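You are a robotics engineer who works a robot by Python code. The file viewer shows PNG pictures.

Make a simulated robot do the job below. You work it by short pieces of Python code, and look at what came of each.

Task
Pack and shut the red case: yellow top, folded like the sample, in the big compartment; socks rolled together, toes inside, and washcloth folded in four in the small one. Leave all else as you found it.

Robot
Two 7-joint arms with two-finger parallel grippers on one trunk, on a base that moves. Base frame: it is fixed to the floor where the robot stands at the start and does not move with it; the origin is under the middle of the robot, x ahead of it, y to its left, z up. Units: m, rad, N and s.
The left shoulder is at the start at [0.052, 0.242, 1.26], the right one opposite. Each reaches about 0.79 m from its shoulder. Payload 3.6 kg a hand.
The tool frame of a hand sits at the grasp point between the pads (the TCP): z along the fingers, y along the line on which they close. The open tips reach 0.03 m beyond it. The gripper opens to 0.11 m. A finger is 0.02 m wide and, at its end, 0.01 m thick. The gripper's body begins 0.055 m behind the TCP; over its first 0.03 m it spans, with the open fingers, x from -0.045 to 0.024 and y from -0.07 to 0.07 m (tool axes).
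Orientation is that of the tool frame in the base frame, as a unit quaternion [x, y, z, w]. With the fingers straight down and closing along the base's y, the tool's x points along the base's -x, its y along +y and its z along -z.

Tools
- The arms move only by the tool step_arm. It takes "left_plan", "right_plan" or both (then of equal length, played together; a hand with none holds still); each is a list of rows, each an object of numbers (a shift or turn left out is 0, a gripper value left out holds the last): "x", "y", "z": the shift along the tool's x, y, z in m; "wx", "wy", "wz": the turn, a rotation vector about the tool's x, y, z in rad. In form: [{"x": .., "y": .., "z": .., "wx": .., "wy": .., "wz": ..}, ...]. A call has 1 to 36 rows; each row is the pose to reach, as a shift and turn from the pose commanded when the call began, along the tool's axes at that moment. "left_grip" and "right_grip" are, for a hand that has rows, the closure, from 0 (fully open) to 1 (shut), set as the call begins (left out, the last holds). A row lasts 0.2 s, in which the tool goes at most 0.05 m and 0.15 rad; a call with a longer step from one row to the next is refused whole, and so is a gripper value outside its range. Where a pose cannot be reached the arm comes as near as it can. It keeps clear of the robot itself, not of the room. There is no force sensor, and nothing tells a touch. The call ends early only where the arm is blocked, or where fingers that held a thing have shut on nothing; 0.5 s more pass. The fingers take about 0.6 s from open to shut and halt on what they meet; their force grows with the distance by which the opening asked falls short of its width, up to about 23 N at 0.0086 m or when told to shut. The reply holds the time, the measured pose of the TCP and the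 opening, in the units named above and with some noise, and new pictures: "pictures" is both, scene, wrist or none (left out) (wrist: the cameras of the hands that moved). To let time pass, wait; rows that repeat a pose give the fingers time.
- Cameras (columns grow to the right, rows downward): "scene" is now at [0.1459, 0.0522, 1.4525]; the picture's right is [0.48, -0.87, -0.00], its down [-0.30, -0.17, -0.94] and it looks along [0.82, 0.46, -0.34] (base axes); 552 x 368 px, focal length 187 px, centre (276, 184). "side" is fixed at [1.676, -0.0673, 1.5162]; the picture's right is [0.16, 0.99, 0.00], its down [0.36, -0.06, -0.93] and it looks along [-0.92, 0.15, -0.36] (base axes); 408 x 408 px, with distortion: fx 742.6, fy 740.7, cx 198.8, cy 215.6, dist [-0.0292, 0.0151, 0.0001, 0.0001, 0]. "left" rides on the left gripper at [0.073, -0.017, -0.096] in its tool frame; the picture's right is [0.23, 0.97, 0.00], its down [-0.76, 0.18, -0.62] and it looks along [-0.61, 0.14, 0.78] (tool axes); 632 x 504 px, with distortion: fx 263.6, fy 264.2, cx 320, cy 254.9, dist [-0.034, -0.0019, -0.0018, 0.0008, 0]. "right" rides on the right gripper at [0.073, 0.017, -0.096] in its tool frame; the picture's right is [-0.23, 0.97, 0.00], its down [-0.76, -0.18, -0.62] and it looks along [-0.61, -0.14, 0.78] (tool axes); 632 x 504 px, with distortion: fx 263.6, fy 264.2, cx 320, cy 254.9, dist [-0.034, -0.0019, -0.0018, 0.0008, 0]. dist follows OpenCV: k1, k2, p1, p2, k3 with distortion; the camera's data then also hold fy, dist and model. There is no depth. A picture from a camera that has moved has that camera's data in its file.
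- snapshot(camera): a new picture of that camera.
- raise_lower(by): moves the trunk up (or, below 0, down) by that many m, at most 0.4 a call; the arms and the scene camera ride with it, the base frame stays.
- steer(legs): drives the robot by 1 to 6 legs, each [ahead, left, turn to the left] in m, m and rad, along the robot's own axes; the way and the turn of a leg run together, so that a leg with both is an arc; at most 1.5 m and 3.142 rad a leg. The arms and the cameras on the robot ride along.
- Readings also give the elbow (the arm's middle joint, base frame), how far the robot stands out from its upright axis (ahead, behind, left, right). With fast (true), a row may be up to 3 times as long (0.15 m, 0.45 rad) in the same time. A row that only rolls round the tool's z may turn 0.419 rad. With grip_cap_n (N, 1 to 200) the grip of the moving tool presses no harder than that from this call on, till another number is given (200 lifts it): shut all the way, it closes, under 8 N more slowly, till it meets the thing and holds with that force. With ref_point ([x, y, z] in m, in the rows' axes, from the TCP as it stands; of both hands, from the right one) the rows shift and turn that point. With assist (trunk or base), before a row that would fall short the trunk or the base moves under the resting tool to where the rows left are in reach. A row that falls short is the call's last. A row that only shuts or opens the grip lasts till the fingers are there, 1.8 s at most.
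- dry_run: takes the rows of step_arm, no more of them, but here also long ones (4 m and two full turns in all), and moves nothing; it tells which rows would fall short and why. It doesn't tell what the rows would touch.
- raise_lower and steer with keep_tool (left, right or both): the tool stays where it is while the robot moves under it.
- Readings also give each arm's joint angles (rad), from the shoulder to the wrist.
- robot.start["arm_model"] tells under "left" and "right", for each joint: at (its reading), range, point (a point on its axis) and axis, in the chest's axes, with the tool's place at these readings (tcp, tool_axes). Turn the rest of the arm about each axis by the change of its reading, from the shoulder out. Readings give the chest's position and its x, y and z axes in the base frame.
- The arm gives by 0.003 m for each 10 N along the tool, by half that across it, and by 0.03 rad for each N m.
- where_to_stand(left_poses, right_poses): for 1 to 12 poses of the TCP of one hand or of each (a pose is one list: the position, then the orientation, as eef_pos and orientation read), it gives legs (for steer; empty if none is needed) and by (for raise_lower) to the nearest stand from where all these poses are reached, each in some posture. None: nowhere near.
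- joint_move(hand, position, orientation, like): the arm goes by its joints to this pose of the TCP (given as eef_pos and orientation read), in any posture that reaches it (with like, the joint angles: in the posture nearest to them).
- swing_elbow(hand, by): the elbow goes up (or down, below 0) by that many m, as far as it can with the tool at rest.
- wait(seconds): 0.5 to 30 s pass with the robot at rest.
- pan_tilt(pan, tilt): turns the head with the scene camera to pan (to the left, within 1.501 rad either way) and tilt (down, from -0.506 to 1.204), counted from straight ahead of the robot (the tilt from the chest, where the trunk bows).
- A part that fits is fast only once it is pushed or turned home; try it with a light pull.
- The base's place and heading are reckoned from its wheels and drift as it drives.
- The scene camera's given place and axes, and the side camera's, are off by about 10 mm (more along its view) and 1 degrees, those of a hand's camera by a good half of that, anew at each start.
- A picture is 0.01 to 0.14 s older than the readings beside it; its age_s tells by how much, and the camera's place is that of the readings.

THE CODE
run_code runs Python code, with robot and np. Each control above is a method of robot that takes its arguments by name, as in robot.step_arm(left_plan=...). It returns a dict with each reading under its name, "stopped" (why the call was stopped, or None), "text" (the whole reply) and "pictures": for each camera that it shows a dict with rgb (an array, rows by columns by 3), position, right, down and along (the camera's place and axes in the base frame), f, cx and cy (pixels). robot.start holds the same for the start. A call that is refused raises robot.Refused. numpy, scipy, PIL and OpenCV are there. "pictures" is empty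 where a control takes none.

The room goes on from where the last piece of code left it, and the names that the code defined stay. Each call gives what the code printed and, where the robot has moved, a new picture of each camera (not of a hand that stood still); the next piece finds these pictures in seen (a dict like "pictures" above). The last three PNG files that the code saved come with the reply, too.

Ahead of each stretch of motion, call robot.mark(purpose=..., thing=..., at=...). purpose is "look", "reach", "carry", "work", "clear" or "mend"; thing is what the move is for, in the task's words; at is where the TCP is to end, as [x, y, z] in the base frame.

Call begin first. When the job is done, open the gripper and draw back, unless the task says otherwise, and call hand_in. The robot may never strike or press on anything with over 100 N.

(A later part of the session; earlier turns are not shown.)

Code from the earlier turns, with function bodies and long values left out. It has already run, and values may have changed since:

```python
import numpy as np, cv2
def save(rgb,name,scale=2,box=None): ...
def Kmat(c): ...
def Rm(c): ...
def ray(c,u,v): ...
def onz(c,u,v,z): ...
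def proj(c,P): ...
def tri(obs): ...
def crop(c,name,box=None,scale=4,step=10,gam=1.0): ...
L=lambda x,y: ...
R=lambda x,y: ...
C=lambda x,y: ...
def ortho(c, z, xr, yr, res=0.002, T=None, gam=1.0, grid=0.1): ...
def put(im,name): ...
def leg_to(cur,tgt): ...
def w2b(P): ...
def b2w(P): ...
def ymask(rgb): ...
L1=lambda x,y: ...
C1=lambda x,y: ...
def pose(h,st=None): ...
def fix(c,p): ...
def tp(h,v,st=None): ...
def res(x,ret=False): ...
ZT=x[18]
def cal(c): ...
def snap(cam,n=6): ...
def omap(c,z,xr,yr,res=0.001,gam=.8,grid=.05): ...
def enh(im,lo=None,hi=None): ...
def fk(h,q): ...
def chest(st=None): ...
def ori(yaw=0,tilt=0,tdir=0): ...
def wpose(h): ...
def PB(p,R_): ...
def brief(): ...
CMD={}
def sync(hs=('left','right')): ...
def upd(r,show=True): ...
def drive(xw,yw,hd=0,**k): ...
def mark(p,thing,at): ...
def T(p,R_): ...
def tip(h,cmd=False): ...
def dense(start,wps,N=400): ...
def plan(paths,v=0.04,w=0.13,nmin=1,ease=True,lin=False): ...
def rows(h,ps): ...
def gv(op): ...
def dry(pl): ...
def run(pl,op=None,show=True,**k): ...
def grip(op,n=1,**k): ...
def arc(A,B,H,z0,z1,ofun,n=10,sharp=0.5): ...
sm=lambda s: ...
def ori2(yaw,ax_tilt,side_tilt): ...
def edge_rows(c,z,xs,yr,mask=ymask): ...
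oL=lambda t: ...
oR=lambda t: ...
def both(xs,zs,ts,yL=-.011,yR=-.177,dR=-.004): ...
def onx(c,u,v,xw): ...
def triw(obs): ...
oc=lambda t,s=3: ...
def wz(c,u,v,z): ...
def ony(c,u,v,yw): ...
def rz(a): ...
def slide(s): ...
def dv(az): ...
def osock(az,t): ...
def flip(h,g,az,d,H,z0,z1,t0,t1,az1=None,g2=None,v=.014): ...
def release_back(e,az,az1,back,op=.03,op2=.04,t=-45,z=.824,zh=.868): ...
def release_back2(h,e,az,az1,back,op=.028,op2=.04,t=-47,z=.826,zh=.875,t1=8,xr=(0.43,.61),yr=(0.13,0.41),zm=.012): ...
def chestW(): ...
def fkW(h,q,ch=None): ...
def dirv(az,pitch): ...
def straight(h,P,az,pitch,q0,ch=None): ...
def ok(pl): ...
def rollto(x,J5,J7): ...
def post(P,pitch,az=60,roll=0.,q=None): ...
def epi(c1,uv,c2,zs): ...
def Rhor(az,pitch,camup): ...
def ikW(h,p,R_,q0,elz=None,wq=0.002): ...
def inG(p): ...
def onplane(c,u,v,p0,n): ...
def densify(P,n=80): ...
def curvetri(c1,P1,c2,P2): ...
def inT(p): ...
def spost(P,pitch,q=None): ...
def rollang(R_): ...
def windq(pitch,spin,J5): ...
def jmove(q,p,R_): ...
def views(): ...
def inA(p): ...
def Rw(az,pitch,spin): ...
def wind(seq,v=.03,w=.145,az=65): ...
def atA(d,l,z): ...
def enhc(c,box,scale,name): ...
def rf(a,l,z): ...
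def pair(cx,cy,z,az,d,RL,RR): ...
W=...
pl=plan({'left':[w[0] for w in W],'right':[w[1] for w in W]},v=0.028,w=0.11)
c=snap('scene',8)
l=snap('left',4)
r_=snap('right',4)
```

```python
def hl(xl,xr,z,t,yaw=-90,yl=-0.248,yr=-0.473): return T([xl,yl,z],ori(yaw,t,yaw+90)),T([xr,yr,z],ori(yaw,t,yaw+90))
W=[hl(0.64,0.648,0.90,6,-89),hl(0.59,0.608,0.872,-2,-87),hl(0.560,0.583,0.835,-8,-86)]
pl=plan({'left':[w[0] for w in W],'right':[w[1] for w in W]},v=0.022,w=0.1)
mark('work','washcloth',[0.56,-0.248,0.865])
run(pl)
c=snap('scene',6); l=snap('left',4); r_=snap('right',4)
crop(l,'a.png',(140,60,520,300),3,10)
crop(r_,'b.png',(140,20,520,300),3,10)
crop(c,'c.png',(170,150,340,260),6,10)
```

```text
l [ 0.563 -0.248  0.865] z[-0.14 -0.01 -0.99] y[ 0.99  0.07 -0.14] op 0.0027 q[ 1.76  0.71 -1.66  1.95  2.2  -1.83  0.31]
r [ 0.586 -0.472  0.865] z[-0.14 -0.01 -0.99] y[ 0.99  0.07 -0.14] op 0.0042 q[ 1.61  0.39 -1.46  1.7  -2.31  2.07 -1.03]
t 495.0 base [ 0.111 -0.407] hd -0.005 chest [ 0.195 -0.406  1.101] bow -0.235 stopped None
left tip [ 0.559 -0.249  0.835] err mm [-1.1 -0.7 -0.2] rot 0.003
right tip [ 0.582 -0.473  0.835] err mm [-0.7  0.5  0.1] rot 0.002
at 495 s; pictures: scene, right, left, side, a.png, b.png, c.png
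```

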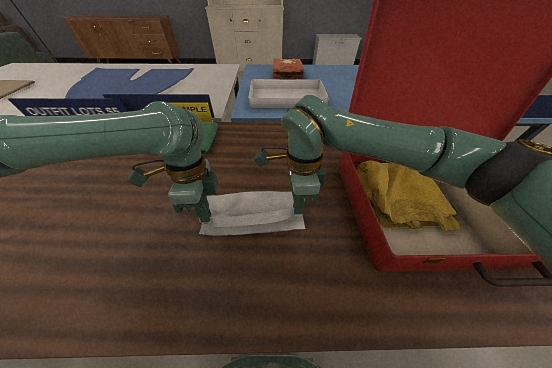

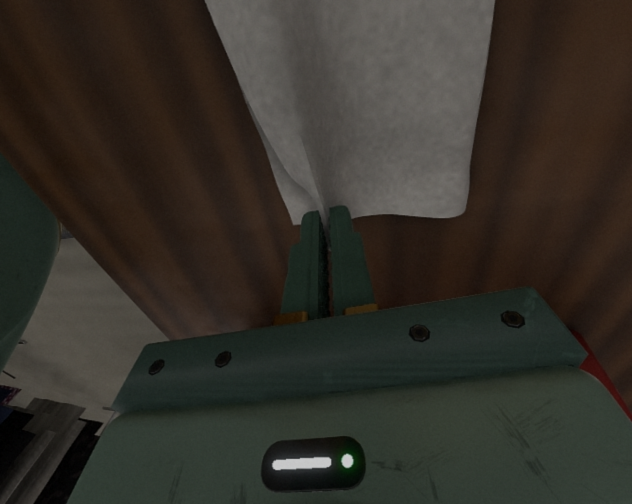

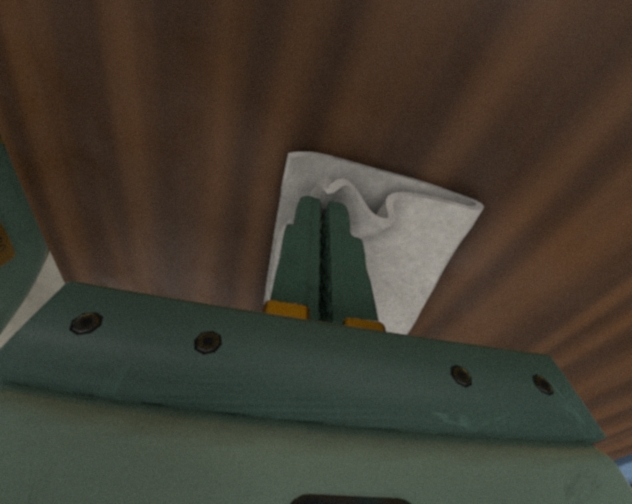

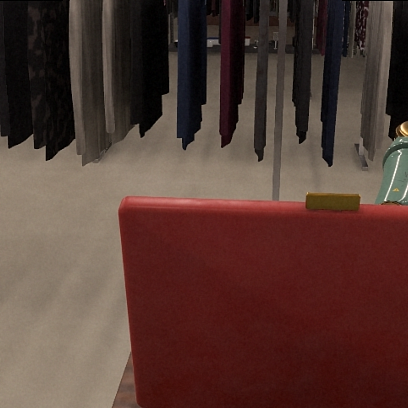

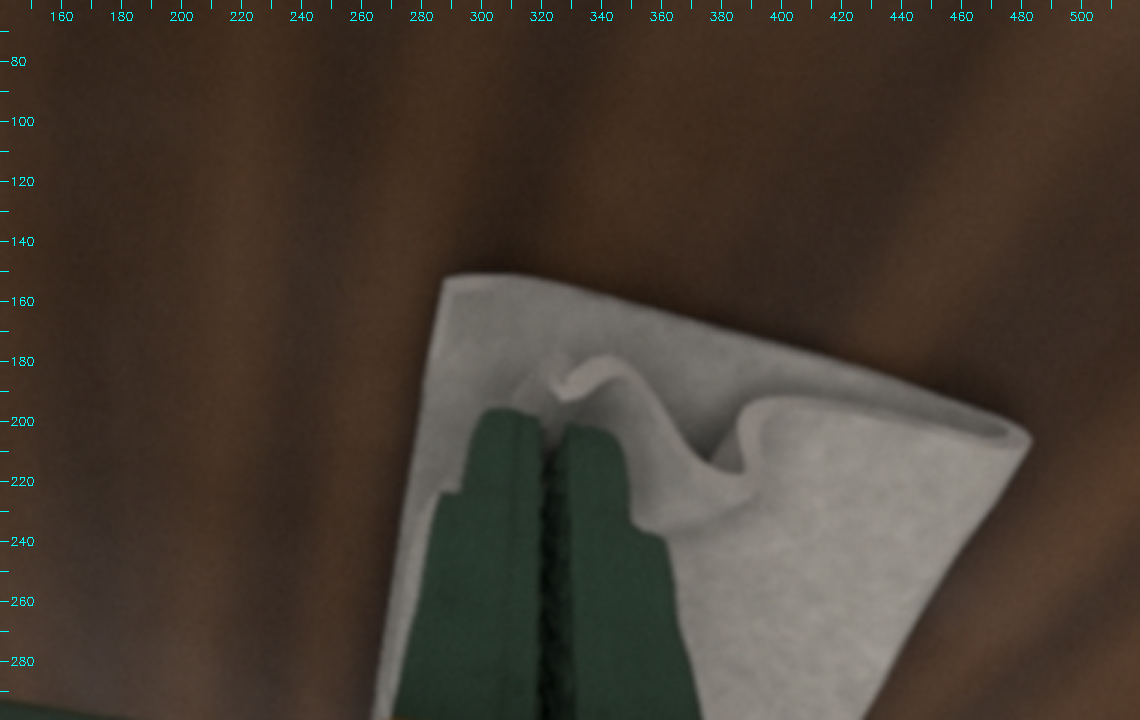

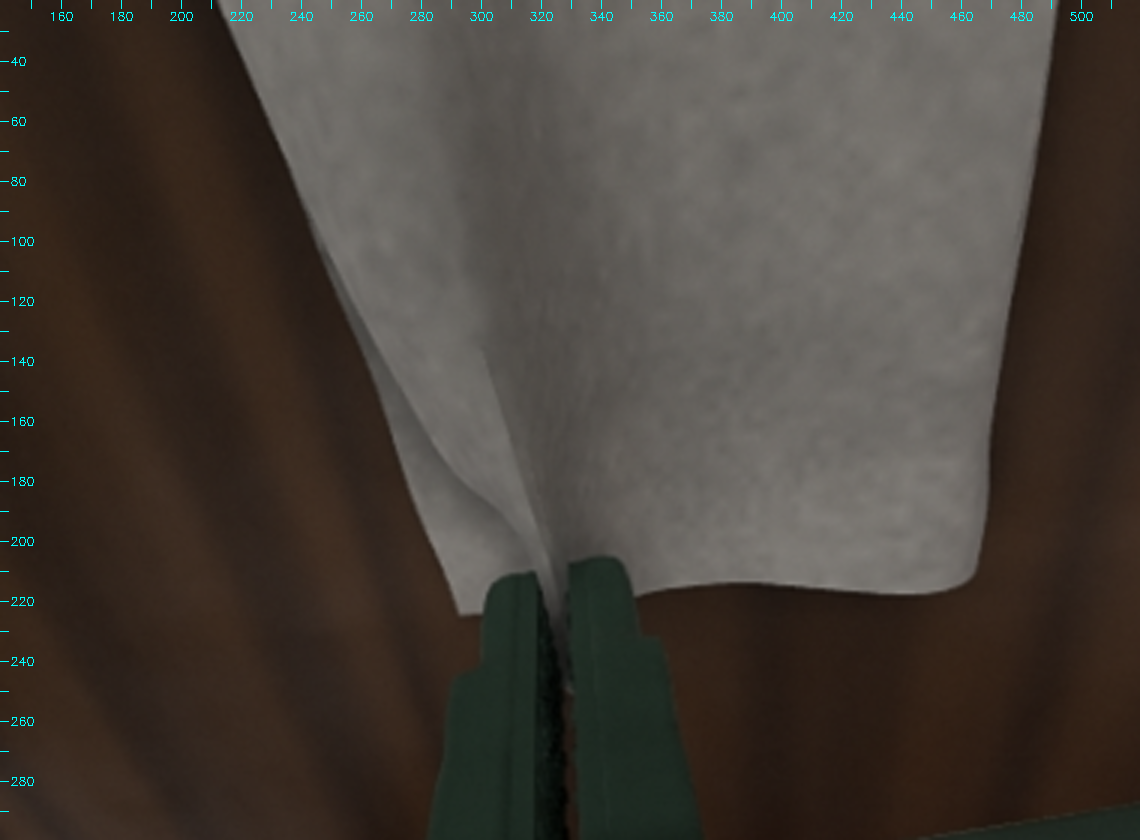

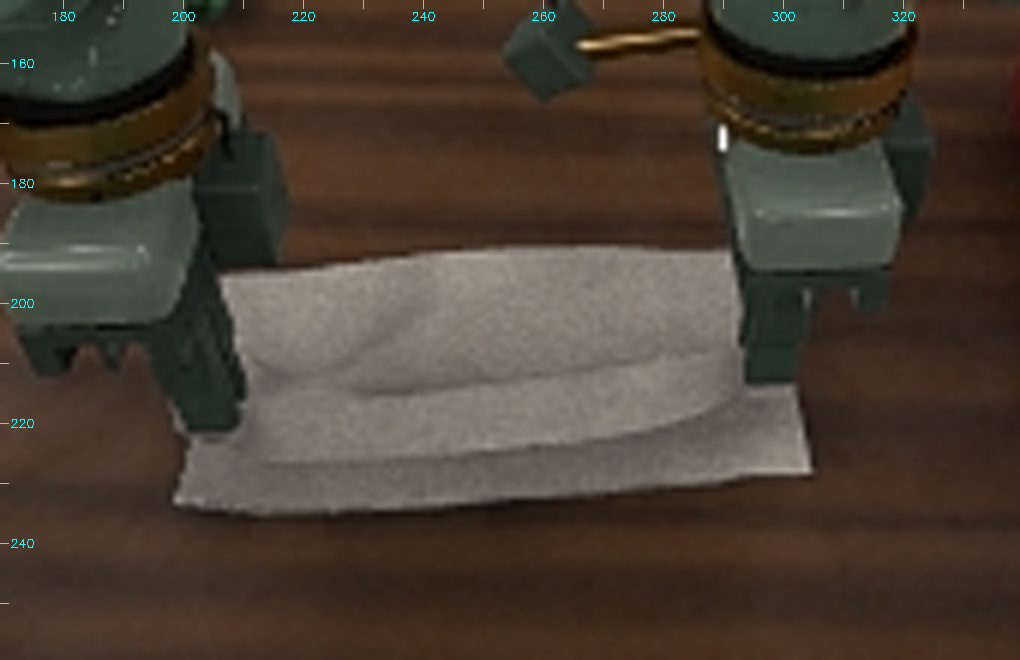

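```python
print('Lfold',wz(l,483,206,ZT+.005),'Lcorner',wz(l,288,152,ZT+.004))
print('Rfold',wz(r_,466,210,ZT+.008),wz(r_,490,20,ZT+.008),'Rcorner',wz(r_,293,224,ZT+.002))
print('top edge mid',triw([(r_,225,20),(c,265,224.5)]))
put(omap(c,ZT+0.006,(0.5,0.72),(-0.55,-0.18),0.0004),'c.png')
```

```text
Lfold [ 0.649 -0.224  0.804] Lcorner [ 0.532 -0.233  0.803]
Rfold [ 0.664 -0.488  0.807] [ 0.66  -0.395  0.807] Rcorner [ 0.548 -0.493  0.801]
top edge mid (array([ 0.55 , -0.384,  0.82 ]), [array([ 6.2, 22. ]), array([-3.2, -0.3])])
at 495 s; pictures: c.png
```

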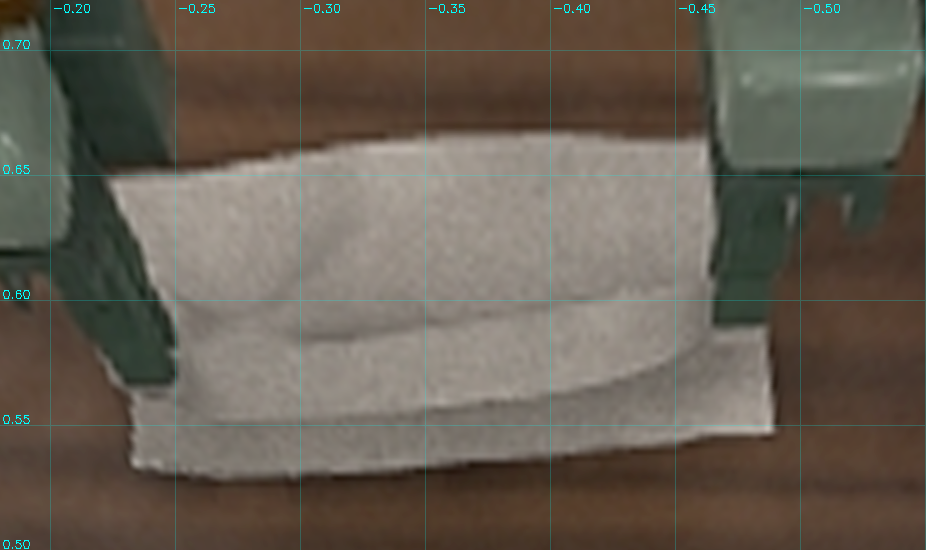

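```python
W=[hl(0.564,0.585,0.811,-8,-86)]
pl=plan({'left':[w[0] for w in W],'right':[w[1] for w in W]},v=0.014,w=0.1)
mark('work','washcloth',[0.564,-0.248,0.84])
run(pl,show=False)
mark('clear','washcloth',[0.57,-0.23,0.90])
W=[hl(0.564,0.585,0.813,-8,-86),hl(0.567,0.588,0.845,-6,-86),hl(0.575,0.595,0.87,0,-80,-0.235,-0.48)]
pl=plan({'left':[w[0] for w in W],'right':[w[1] for w in W]},v=0.025,w=0.1)
for h in pl: pl[h]=[CMD[h]]*3+pl[h]
run(pl,{'left':0.034,'right':0.034})
c=snap('scene',6); l=snap('left',4); r_=snap('right',4)
crop(l,'a.png',(140,60,520,300),3,10)
crop(r_,'b.png',(140,20,520,300),3,10)
put(omap(c,ZT+0.006,(0.48,0.72),(-0.55,-0.18),0.0004),'c.png')
```

```text
l [ 0.574 -0.236  0.9  ] z[-0.  0. -1.] y[ 0.98  0.17 -0.  ] op 0.0336 q[ 1.86  0.77 -1.65  2.03  2.16 -1.84  0.45]
r [ 0.594 -0.48   0.9  ] z[ 0. -0. -1.] y[0.98 0.18 0.  ] op 0.0340 q[ 1.69  0.43 -1.44  1.81 -2.35  2.06 -1.08]
t 498.2 base [ 0.111 -0.407] hd -0.005 chest [ 0.195 -0.406  1.101] bow -0.236 stopped None
left tip [ 0.574 -0.236  0.87 ] err mm [-0.6 -0.6 -0.2] rot 0.005
right tip [ 0.594 -0.48   0.87 ] err mm [-0.9  0.5 -0.1] rot 0.005
at 498 s; pictures: scene, right, left, side, a.png, b.png, c.png
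```

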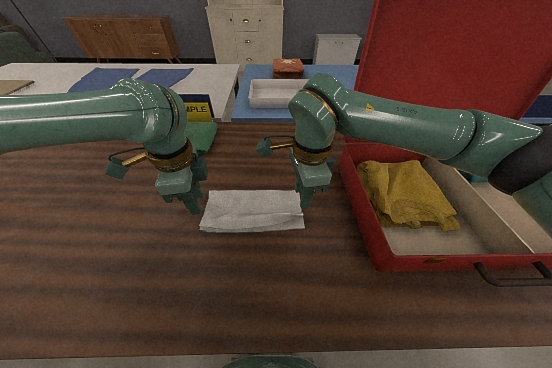

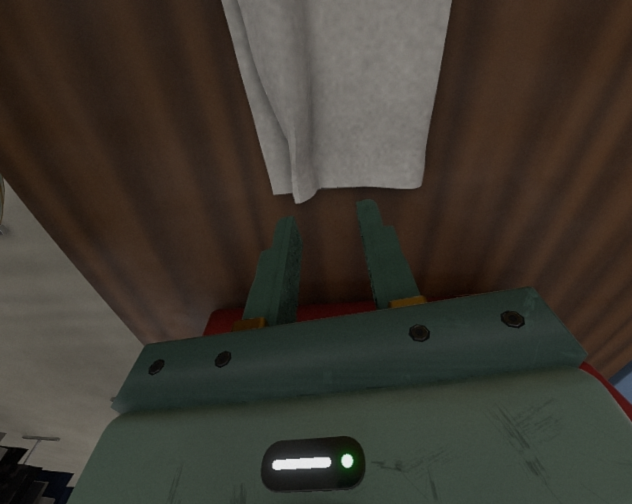

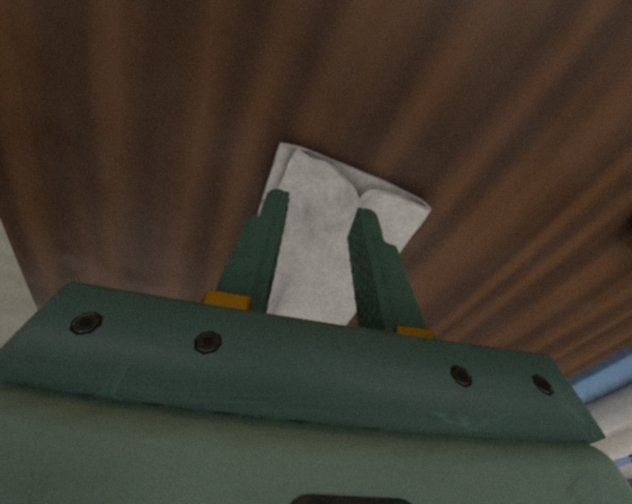

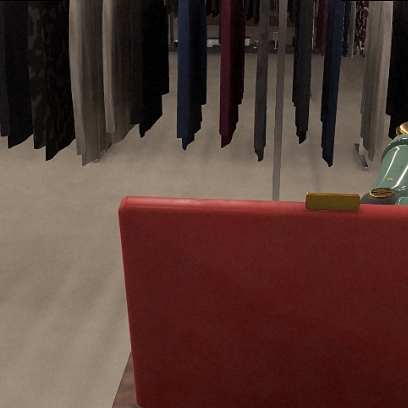

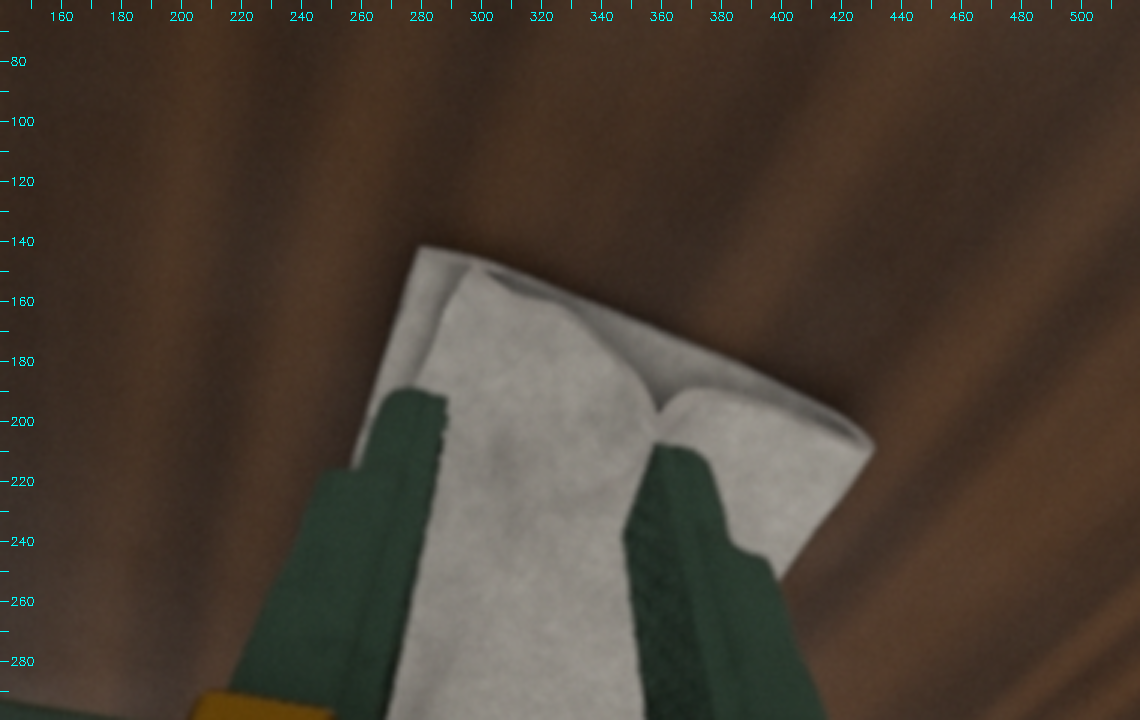

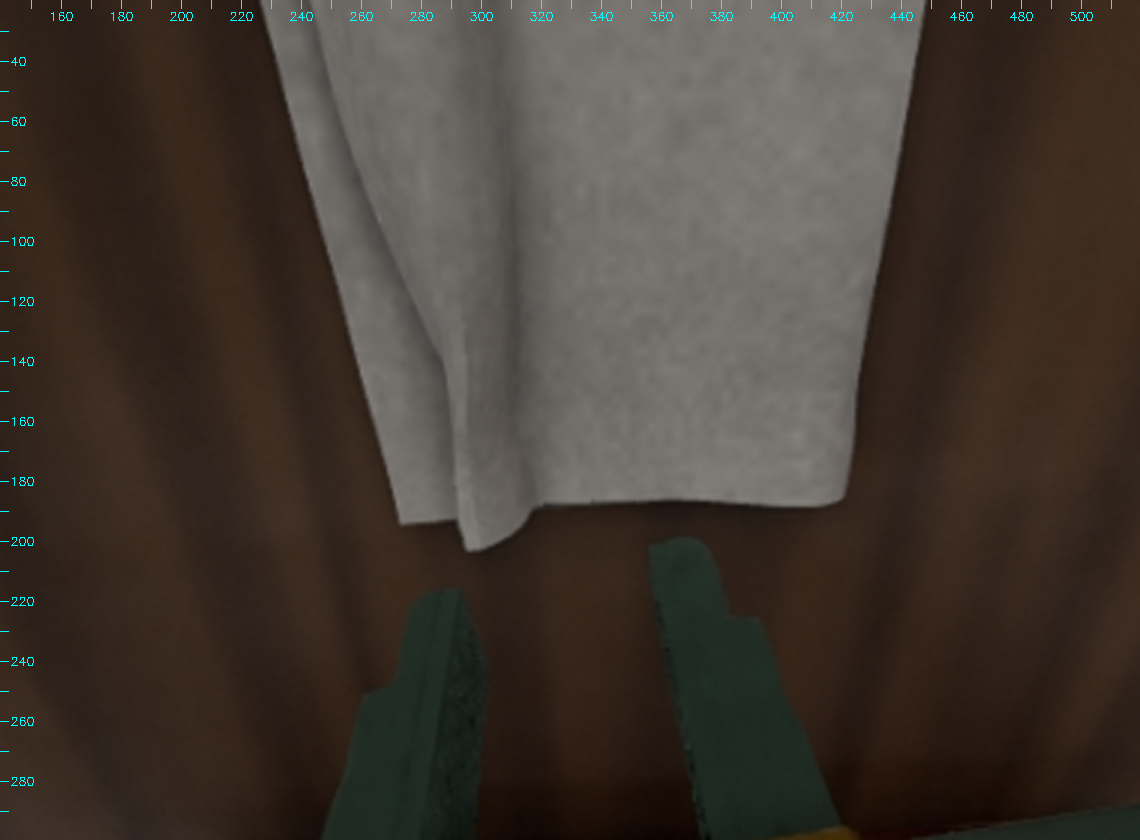

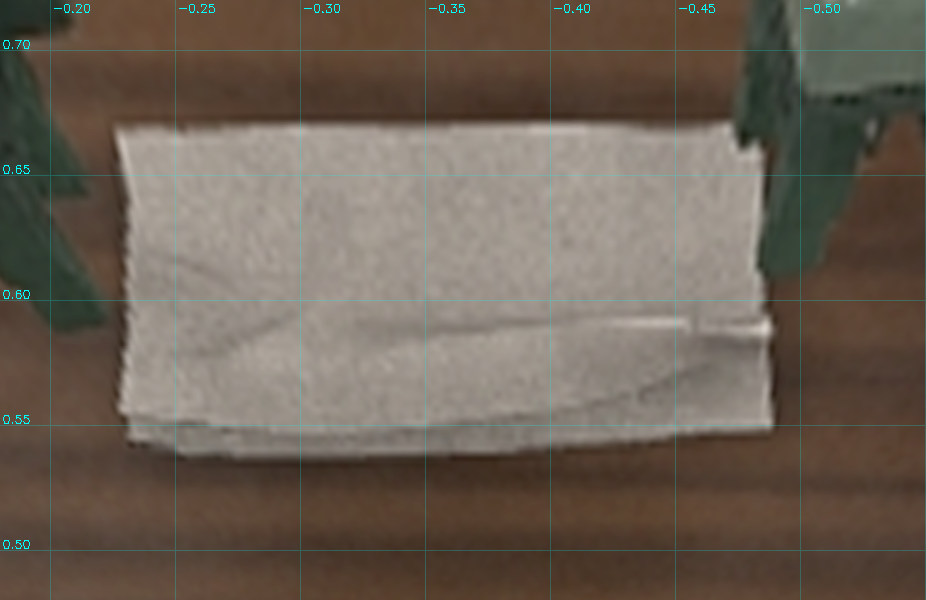

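```python
print(wz(r_,273,194,ZT+.002),wz(r_,421,186,ZT+.006),wz(r_,360,186,ZT+.005))
print(wz(l,279,142,ZT+.003),wz(l,431,209,ZT+.005))
p2=np.array([0.612,-0.4635]); R3=ori(4)
pl=plan({'left':[T([0.595,-0.33,0.885],ori(-40)),T([*p2,0.845],R3)],'right':[T([0.575,-0.57,0.94],ori(-76)),T([0.55,-0.72,0.97],ori(-70))]},v=0.04,w=0.14)
r=robot.dry_run(**{h+'_plan':rows(h,ps) for h,ps in pl.items()}); print(r['text'][:300])
for a,b in zip(pl['left'],pl['right']): print(a[0],b[0])
```

```text
[ 0.55  -0.492  0.801] [ 0.668 -0.491  0.805] [ 0.62  -0.489  0.804]
[ 0.542 -0.229  0.802] [ 0.668 -0.23   0.804]
every row is in reach
[ 0.577 -0.243  0.903] [ 0.593 -0.487  0.909]
[ 0.581 -0.26   0.909] [ 0.59  -0.501  0.925]
[ 0.585 -0.277  0.912] [ 0.586 -0.518  0.94 ]
[ 0.589 -0.296  0.914] [ 0.582 -0.536  0.953]
[ 0.592 -0.315  0.915] [ 0.578 -0.555  0.964]
[ 0.596 -0.335  0.915] [ 0.574 -0.575  0.972]
[ 0.599 -0.356  0.913] [ 0.57  -0.598  0.979]
[ 0.602 -0.379  0.908] [ 0.566 -0.622  0.986]
[ 0.605 -0.402  0.901] [ 0.561 -0.648  0.992]
[ 0.608 -0.426  0.892] [ 0.557 -0.676  0.996]
[ 0.611 -0.451  0.881] [ 0.552 -0.705  0.999]
[ 0.612 -0.464  0.875] [ 0.55 -0.72  1.  ]
at 498 s; pictures: scene, side
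```

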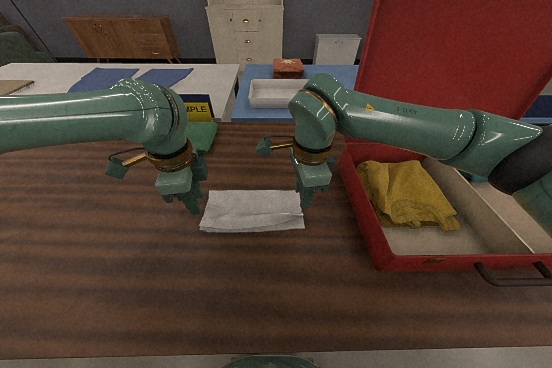

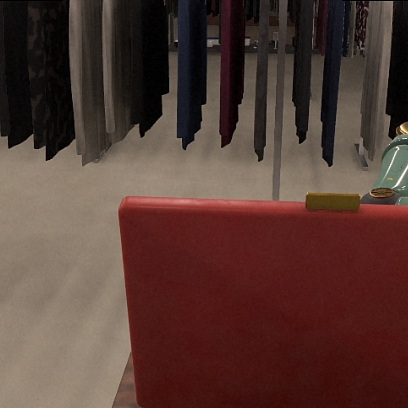

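```python
p2=np.array([0.612,-0.4645]); R3=ori(1)
pl=plan({'left':[T([0.595,-0.33,0.885],ori(-40)),T([*p2,0.845],R3)],'right':[T([0.575,-0.57,0.94],ori(-76)),T([0.55,-0.72,0.97],ori(-70))]},v=0.04,w=0.14)
mark('reach','washcloth end',[*p2,0.875])
run(pl,{'left':0.040})
l=snap('left',6); crop(l,'a.png',(160,20,560,300),3,10)
put(omap(l,ZT+0.005,(0.5,0.72),(-0.55,-0.3),0.0003),'c.png')
```

```text
l [ 0.611 -0.465  0.874] z[ 0. -0. -1.] y[-0.02  1.   -0.  ] op 0.0397 q[ 1.97 -0.02 -1.89  1.4   2.24 -1.53  1.83]
r [ 0.549 -0.72   1.   ] z[ 0.  0. -1.] y[0.94 0.35 0.  ] op 0.0340 q[ 2.01  1.18 -1.49  2.07 -2.15  2.21 -1.79]
t 501.3 base [ 0.111 -0.407] hd -0.005 chest [ 0.195 -0.406  1.101] bow -0.236 stopped None
left tip [ 0.611 -0.465  0.844] err mm [-0.8 -0.8 -0.9] rot 0.005
right tip [ 0.55 -0.72  0.97] err mm [-0.5 -0.1  0. ] rot 0.005
at 501 s; pictures: scene, right, left, side, a.png, c.png
```

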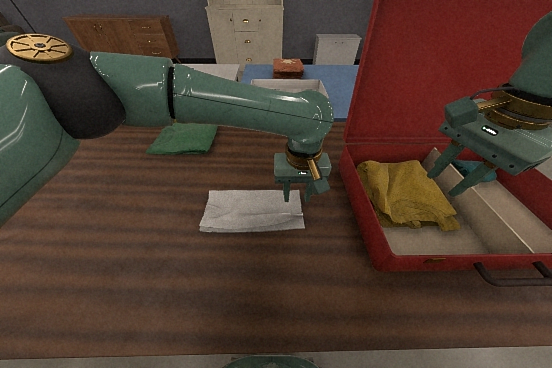

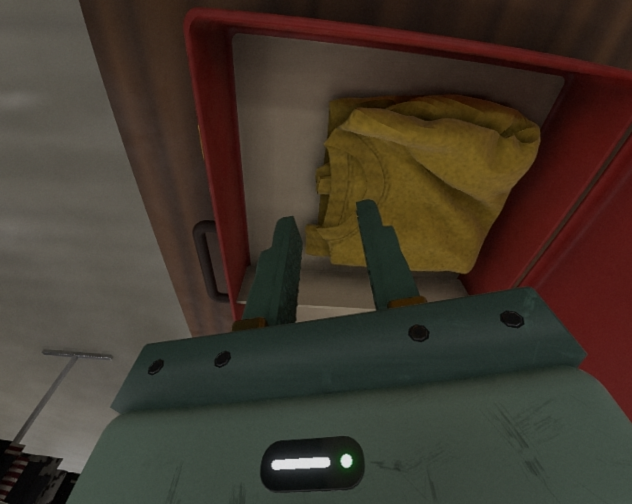

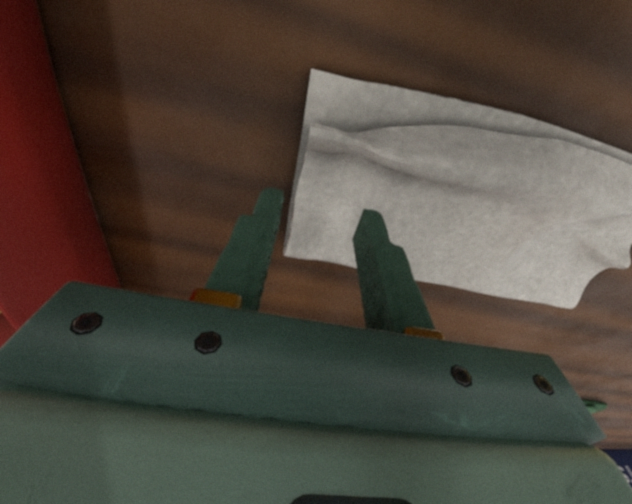

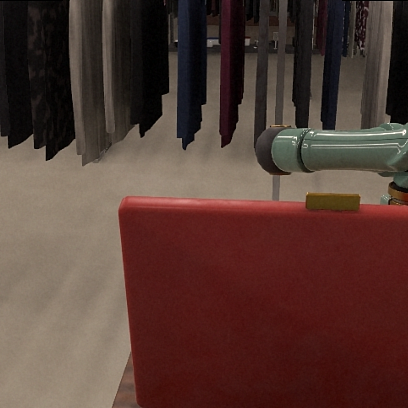

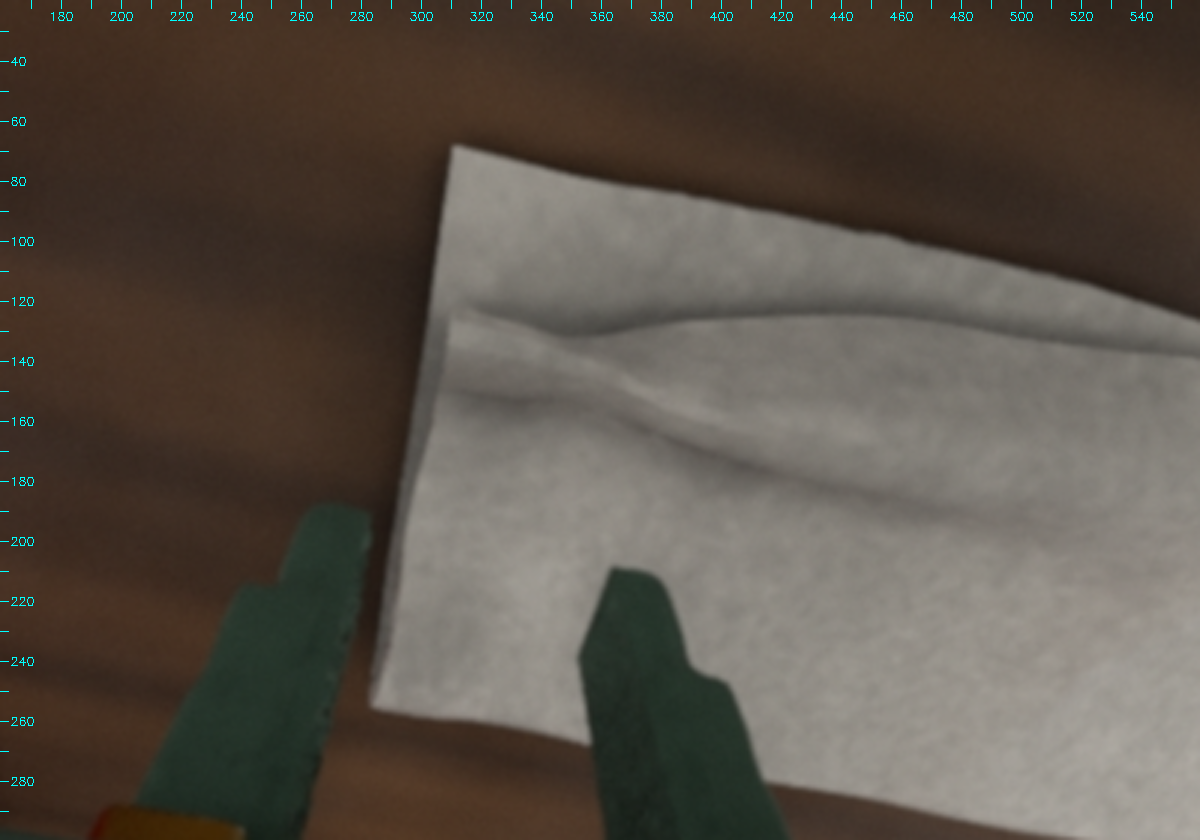

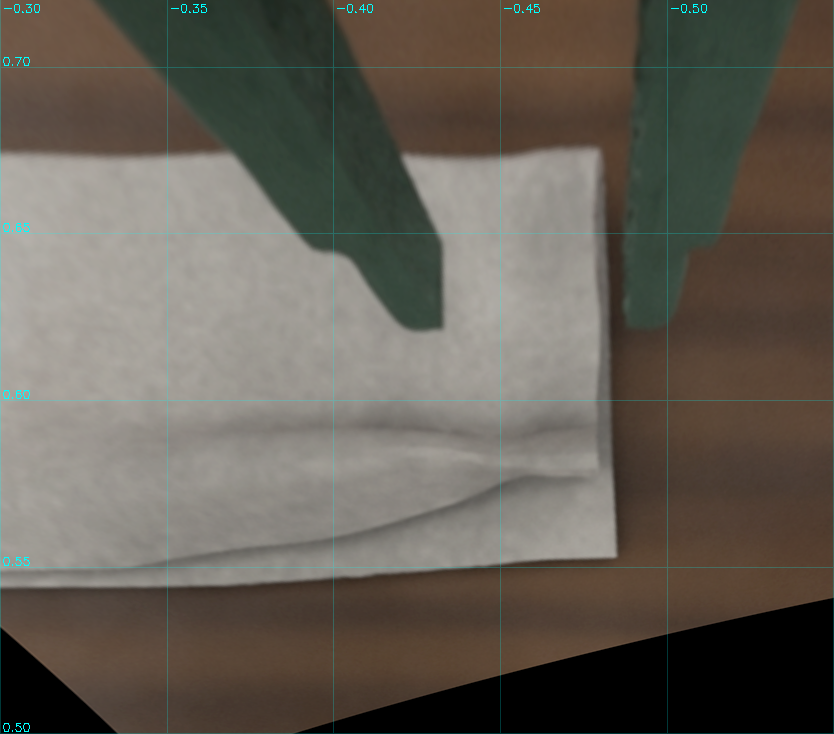

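```python
p2=np.array([0.616,-0.4535]); R3=ori(2)
pl=plan({'left':[T([*p2,0.83],R3),T([*p2,0.8005],R3)]},v=0.022)
mark('reach','washcloth end',[*p2,0.83])
run(pl)
l=snap('left',3); crop(l,'a.png',(200,60,500,300),3,10)
grip({'left':0.0})
l=snap('left',3); crop(l,'b.png',(200,60,500,300),3,10)
c=snap('scene',6); put(omap(c,ZT+0.006,(0.48,0.72),(-0.55,-0.18),0.0004),'c.png')
```

```text
l [ 0.615 -0.454  0.834] z[ 0.  0. -1.] y[-0.03  1.    0.  ] op 0.0397 q[ 1.89  0.   -1.93  1.38  2.15 -1.47  1.81]
r [ 0.548 -0.72   1.   ] z[ 0. -0. -1.] y[0.94 0.35 0.  ] op 0.0340 q[ 2.01  1.18 -1.49  2.07 -2.15  2.21 -1.79]
t 502.5 base [ 0.111 -0.407] hd -0.005 chest [ 0.194 -0.406  1.101] bow -0.235 stopped None
left tip [ 0.615 -0.454  0.804] err mm [-0.7 -0.2  3.4] rot 0.003
l [ 0.615 -0.455  0.834] z[ 0.  0. -1.] y[-0.03  1.    0.  ] op 0.0044 q[ 1.9  -0.   -1.93  1.38  2.15 -1.47  1.81]
r [ 0.549 -0.72   1.   ] z[ 0.  0. -1.] y[0.94 0.35 0.  ] op 0.0340 q[ 2.01  1.18 -1.49  2.07 -2.15  2.21 -1.79]
t 504.0 base [ 0.111 -0.407] hd -0.005 chest [ 0.195 -0.406  1.101] bow -0.235 stopped None
left tip [ 0.615 -0.455  0.804] err mm [-0.7 -1.1  3.8] rot 0.003
at 504 s; pictures: scene, left, side, a.png, b.png, c.png
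```

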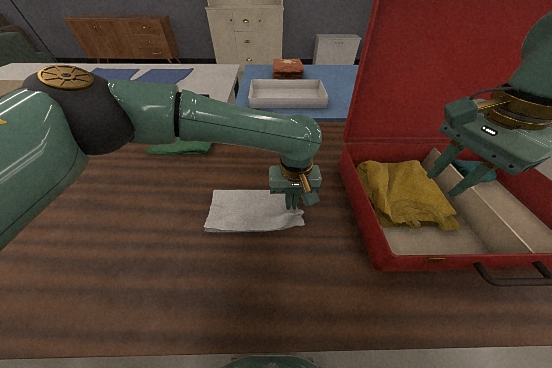

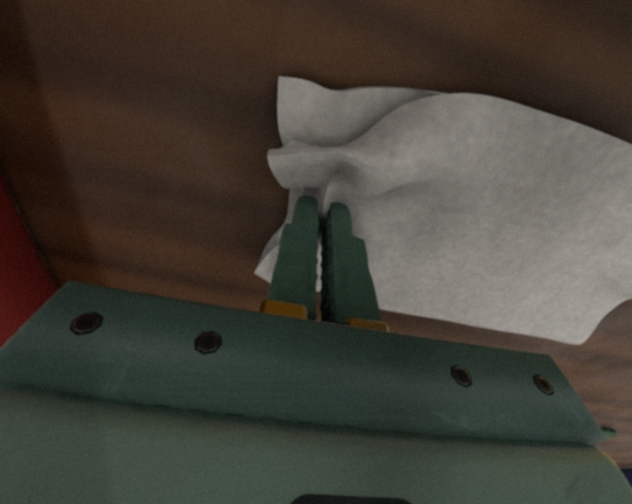

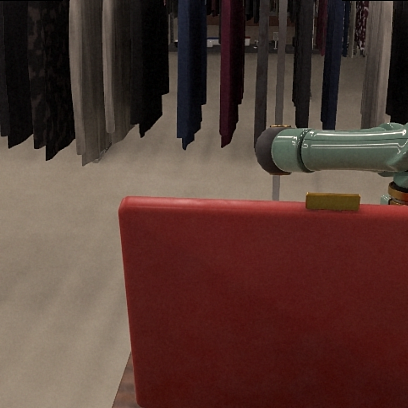

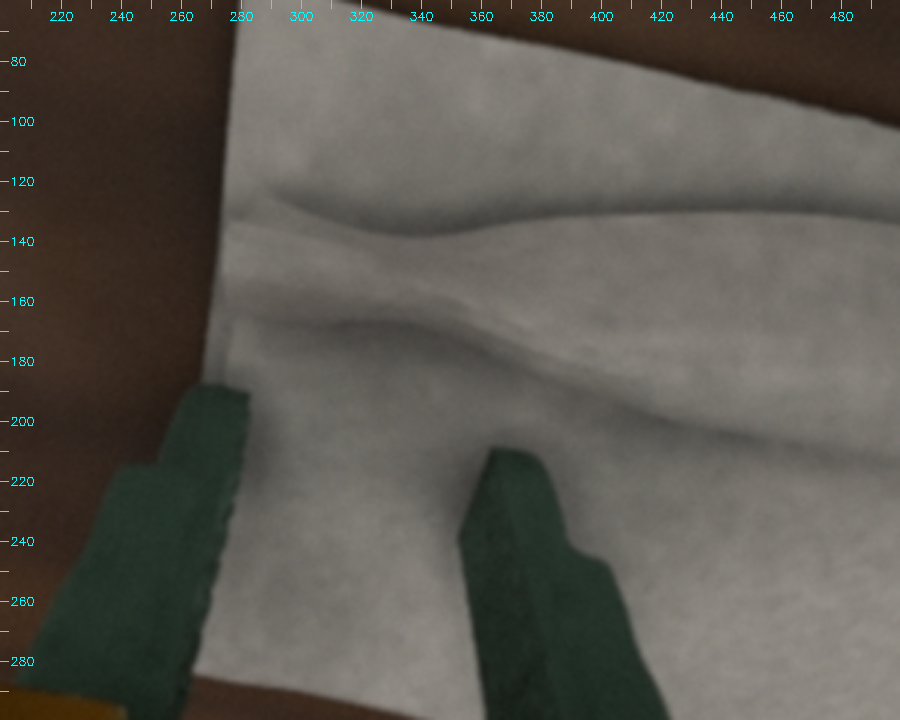

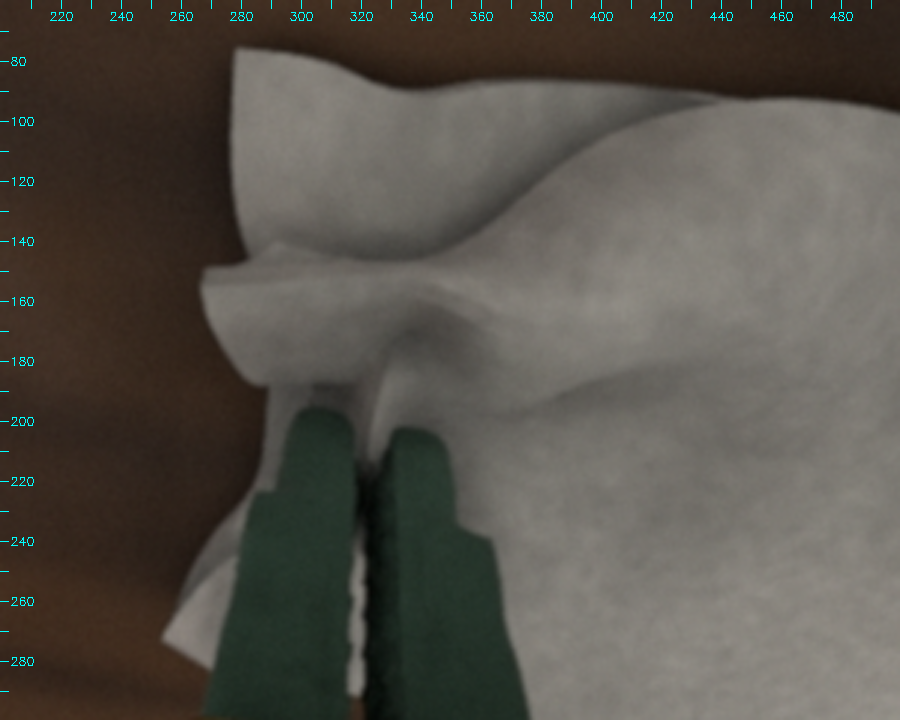

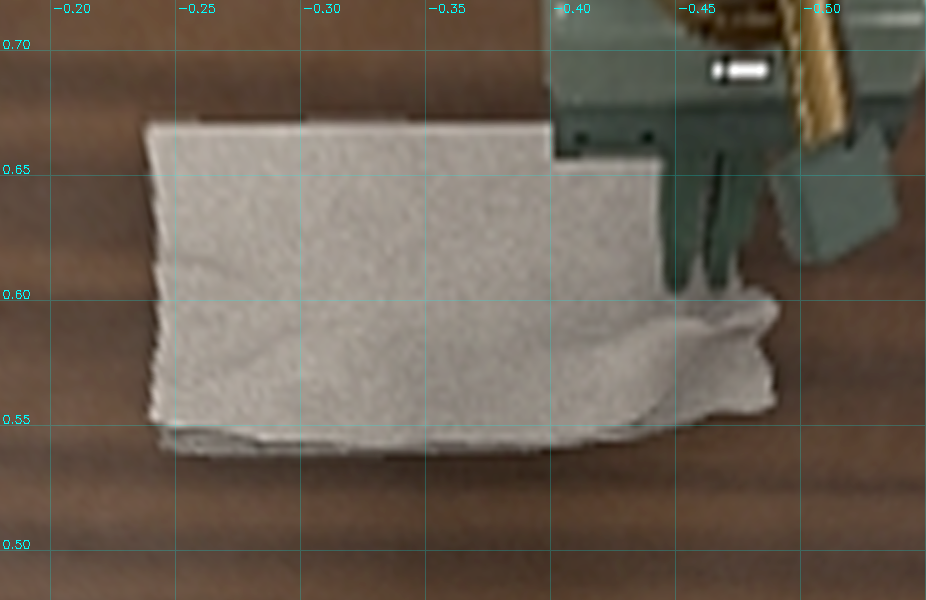

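```python
pl=plan({'left':[T([0.616,-0.45,0.825],R3),T([0.615,-0.435,0.85],R3)]},v=0.018)
mark('work','washcloth',[0.615,-0.435,0.88])
run(pl)
l=snap('left',4); crop(l,'a.png',(180,20,520,300),3,10)
c=snap('scene',8); crop(c,'b.png',(190,160,330,250),8,10)
```

```text
l [ 0.614 -0.435  0.88 ] z[-0.  0. -1.] y[-0.03  1.    0.  ] op 0.0042 q[ 1.99  0.07 -1.89  1.48  2.24 -1.54  1.83]
r [ 0.549 -0.72   1.   ] z[ 0.  0. -1.] y[0.94 0.35 0.  ] op 0.0340 q[ 2.01  1.18 -1.49  2.07 -2.15  2.21 -1.79]
t 505.3 base [ 0.111 -0.407] hd -0.005 chest [ 0.195 -0.405  1.101] bow -0.236 stopped None
left tip [ 0.614 -0.435  0.85 ] err mm [-0.6 -0.4  0.1] rot 0.005
at 506 s; pictures: scene, left, side, a.png, b.png
```

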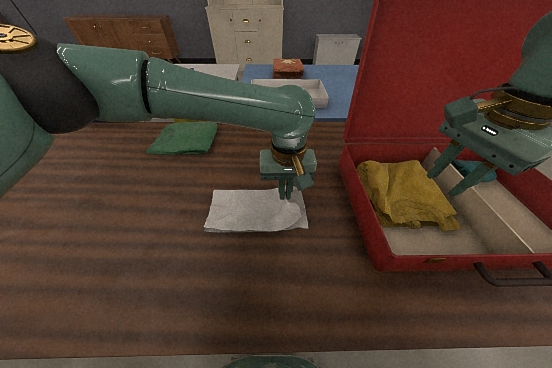

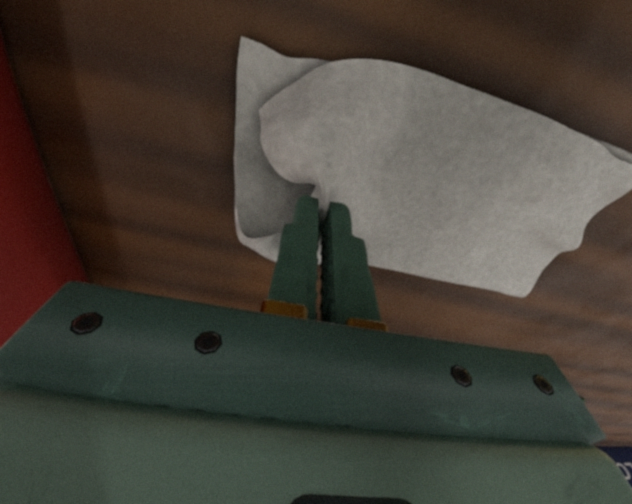

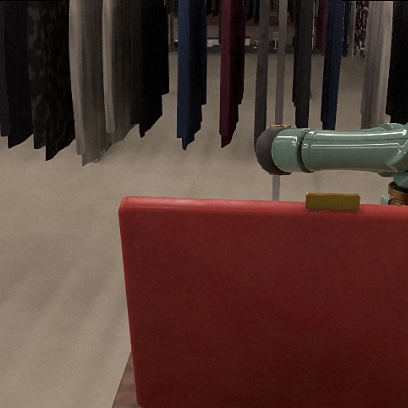

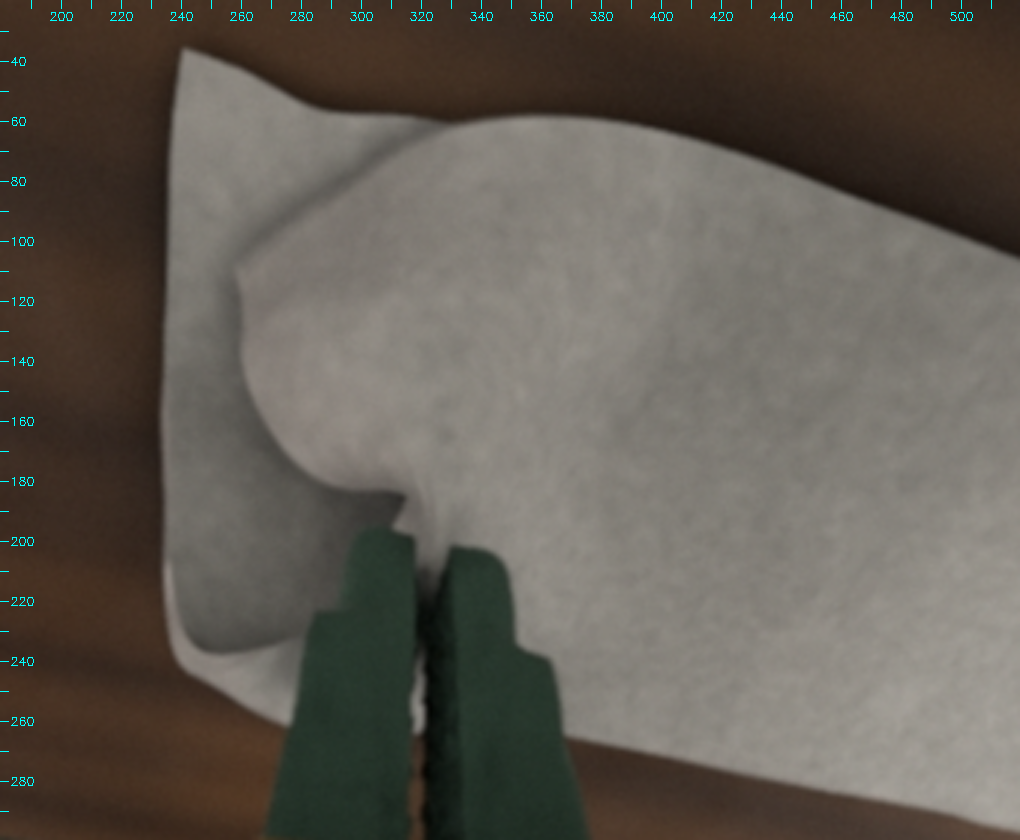

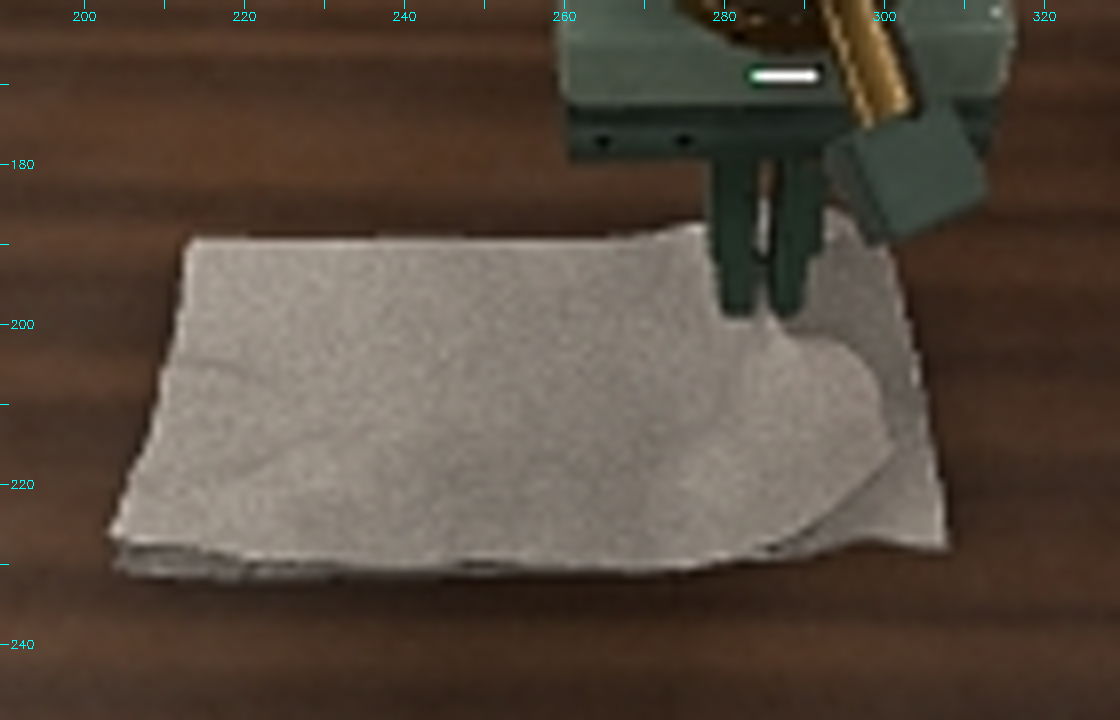

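```python
pl=plan({'left':[T([0.613,-0.452,0.848],R3),T([0.615,-0.454,0.828],R3)]},v=0.016)
mark('mend','washcloth',[0.615,-0.454,0.858])
run(pl,show=False)
pl=plan({'left':[T([0.615,-0.45,0.85],R3),T([0.616,-0.41,0.862],R3),T([0.617,-0.368,0.85],R3)]},v=0.03)
pl['left']=[CMD['left']]*2+pl['left']
mark('reach','washcloth middle',[0.617,-0.368,0.88])
run(pl,{'left':0.07})
l=snap('left',6); c=snap('scene',6)
put(omap(l,ZT+0.005,(0.5,0.72),(-0.53,-0.2),0.0003),'a.png')
put(omap(c,ZT+0.005,(0.5,0.72),(-0.53,-0.2),0.0003),'c.png')
```

```text
l [ 0.617 -0.368  0.88 ] z[-0.  0. -1.] y[-0.03  1.    0.  ] op 0.0699 q[ 2.01  0.28 -1.91  1.65  2.19 -1.52  1.8 ]
r [ 0.549 -0.72   1.   ] z[ 0.  0. -1.] y[0.94 0.35 0.  ] op 0.0340 q[ 2.01  1.18 -1.49  2.07 -2.15  2.21 -1.79]
t 509.9 base [ 0.111 -0.407] hd -0.005 chest [ 0.195 -0.406  1.101] bow -0.236 stopped None
left tip [ 0.617 -0.368  0.85 ] err mm [-0.4  0.1  0.4] rot 0.003
at 510 s; pictures: scene, left, side, a.png, c.png
```

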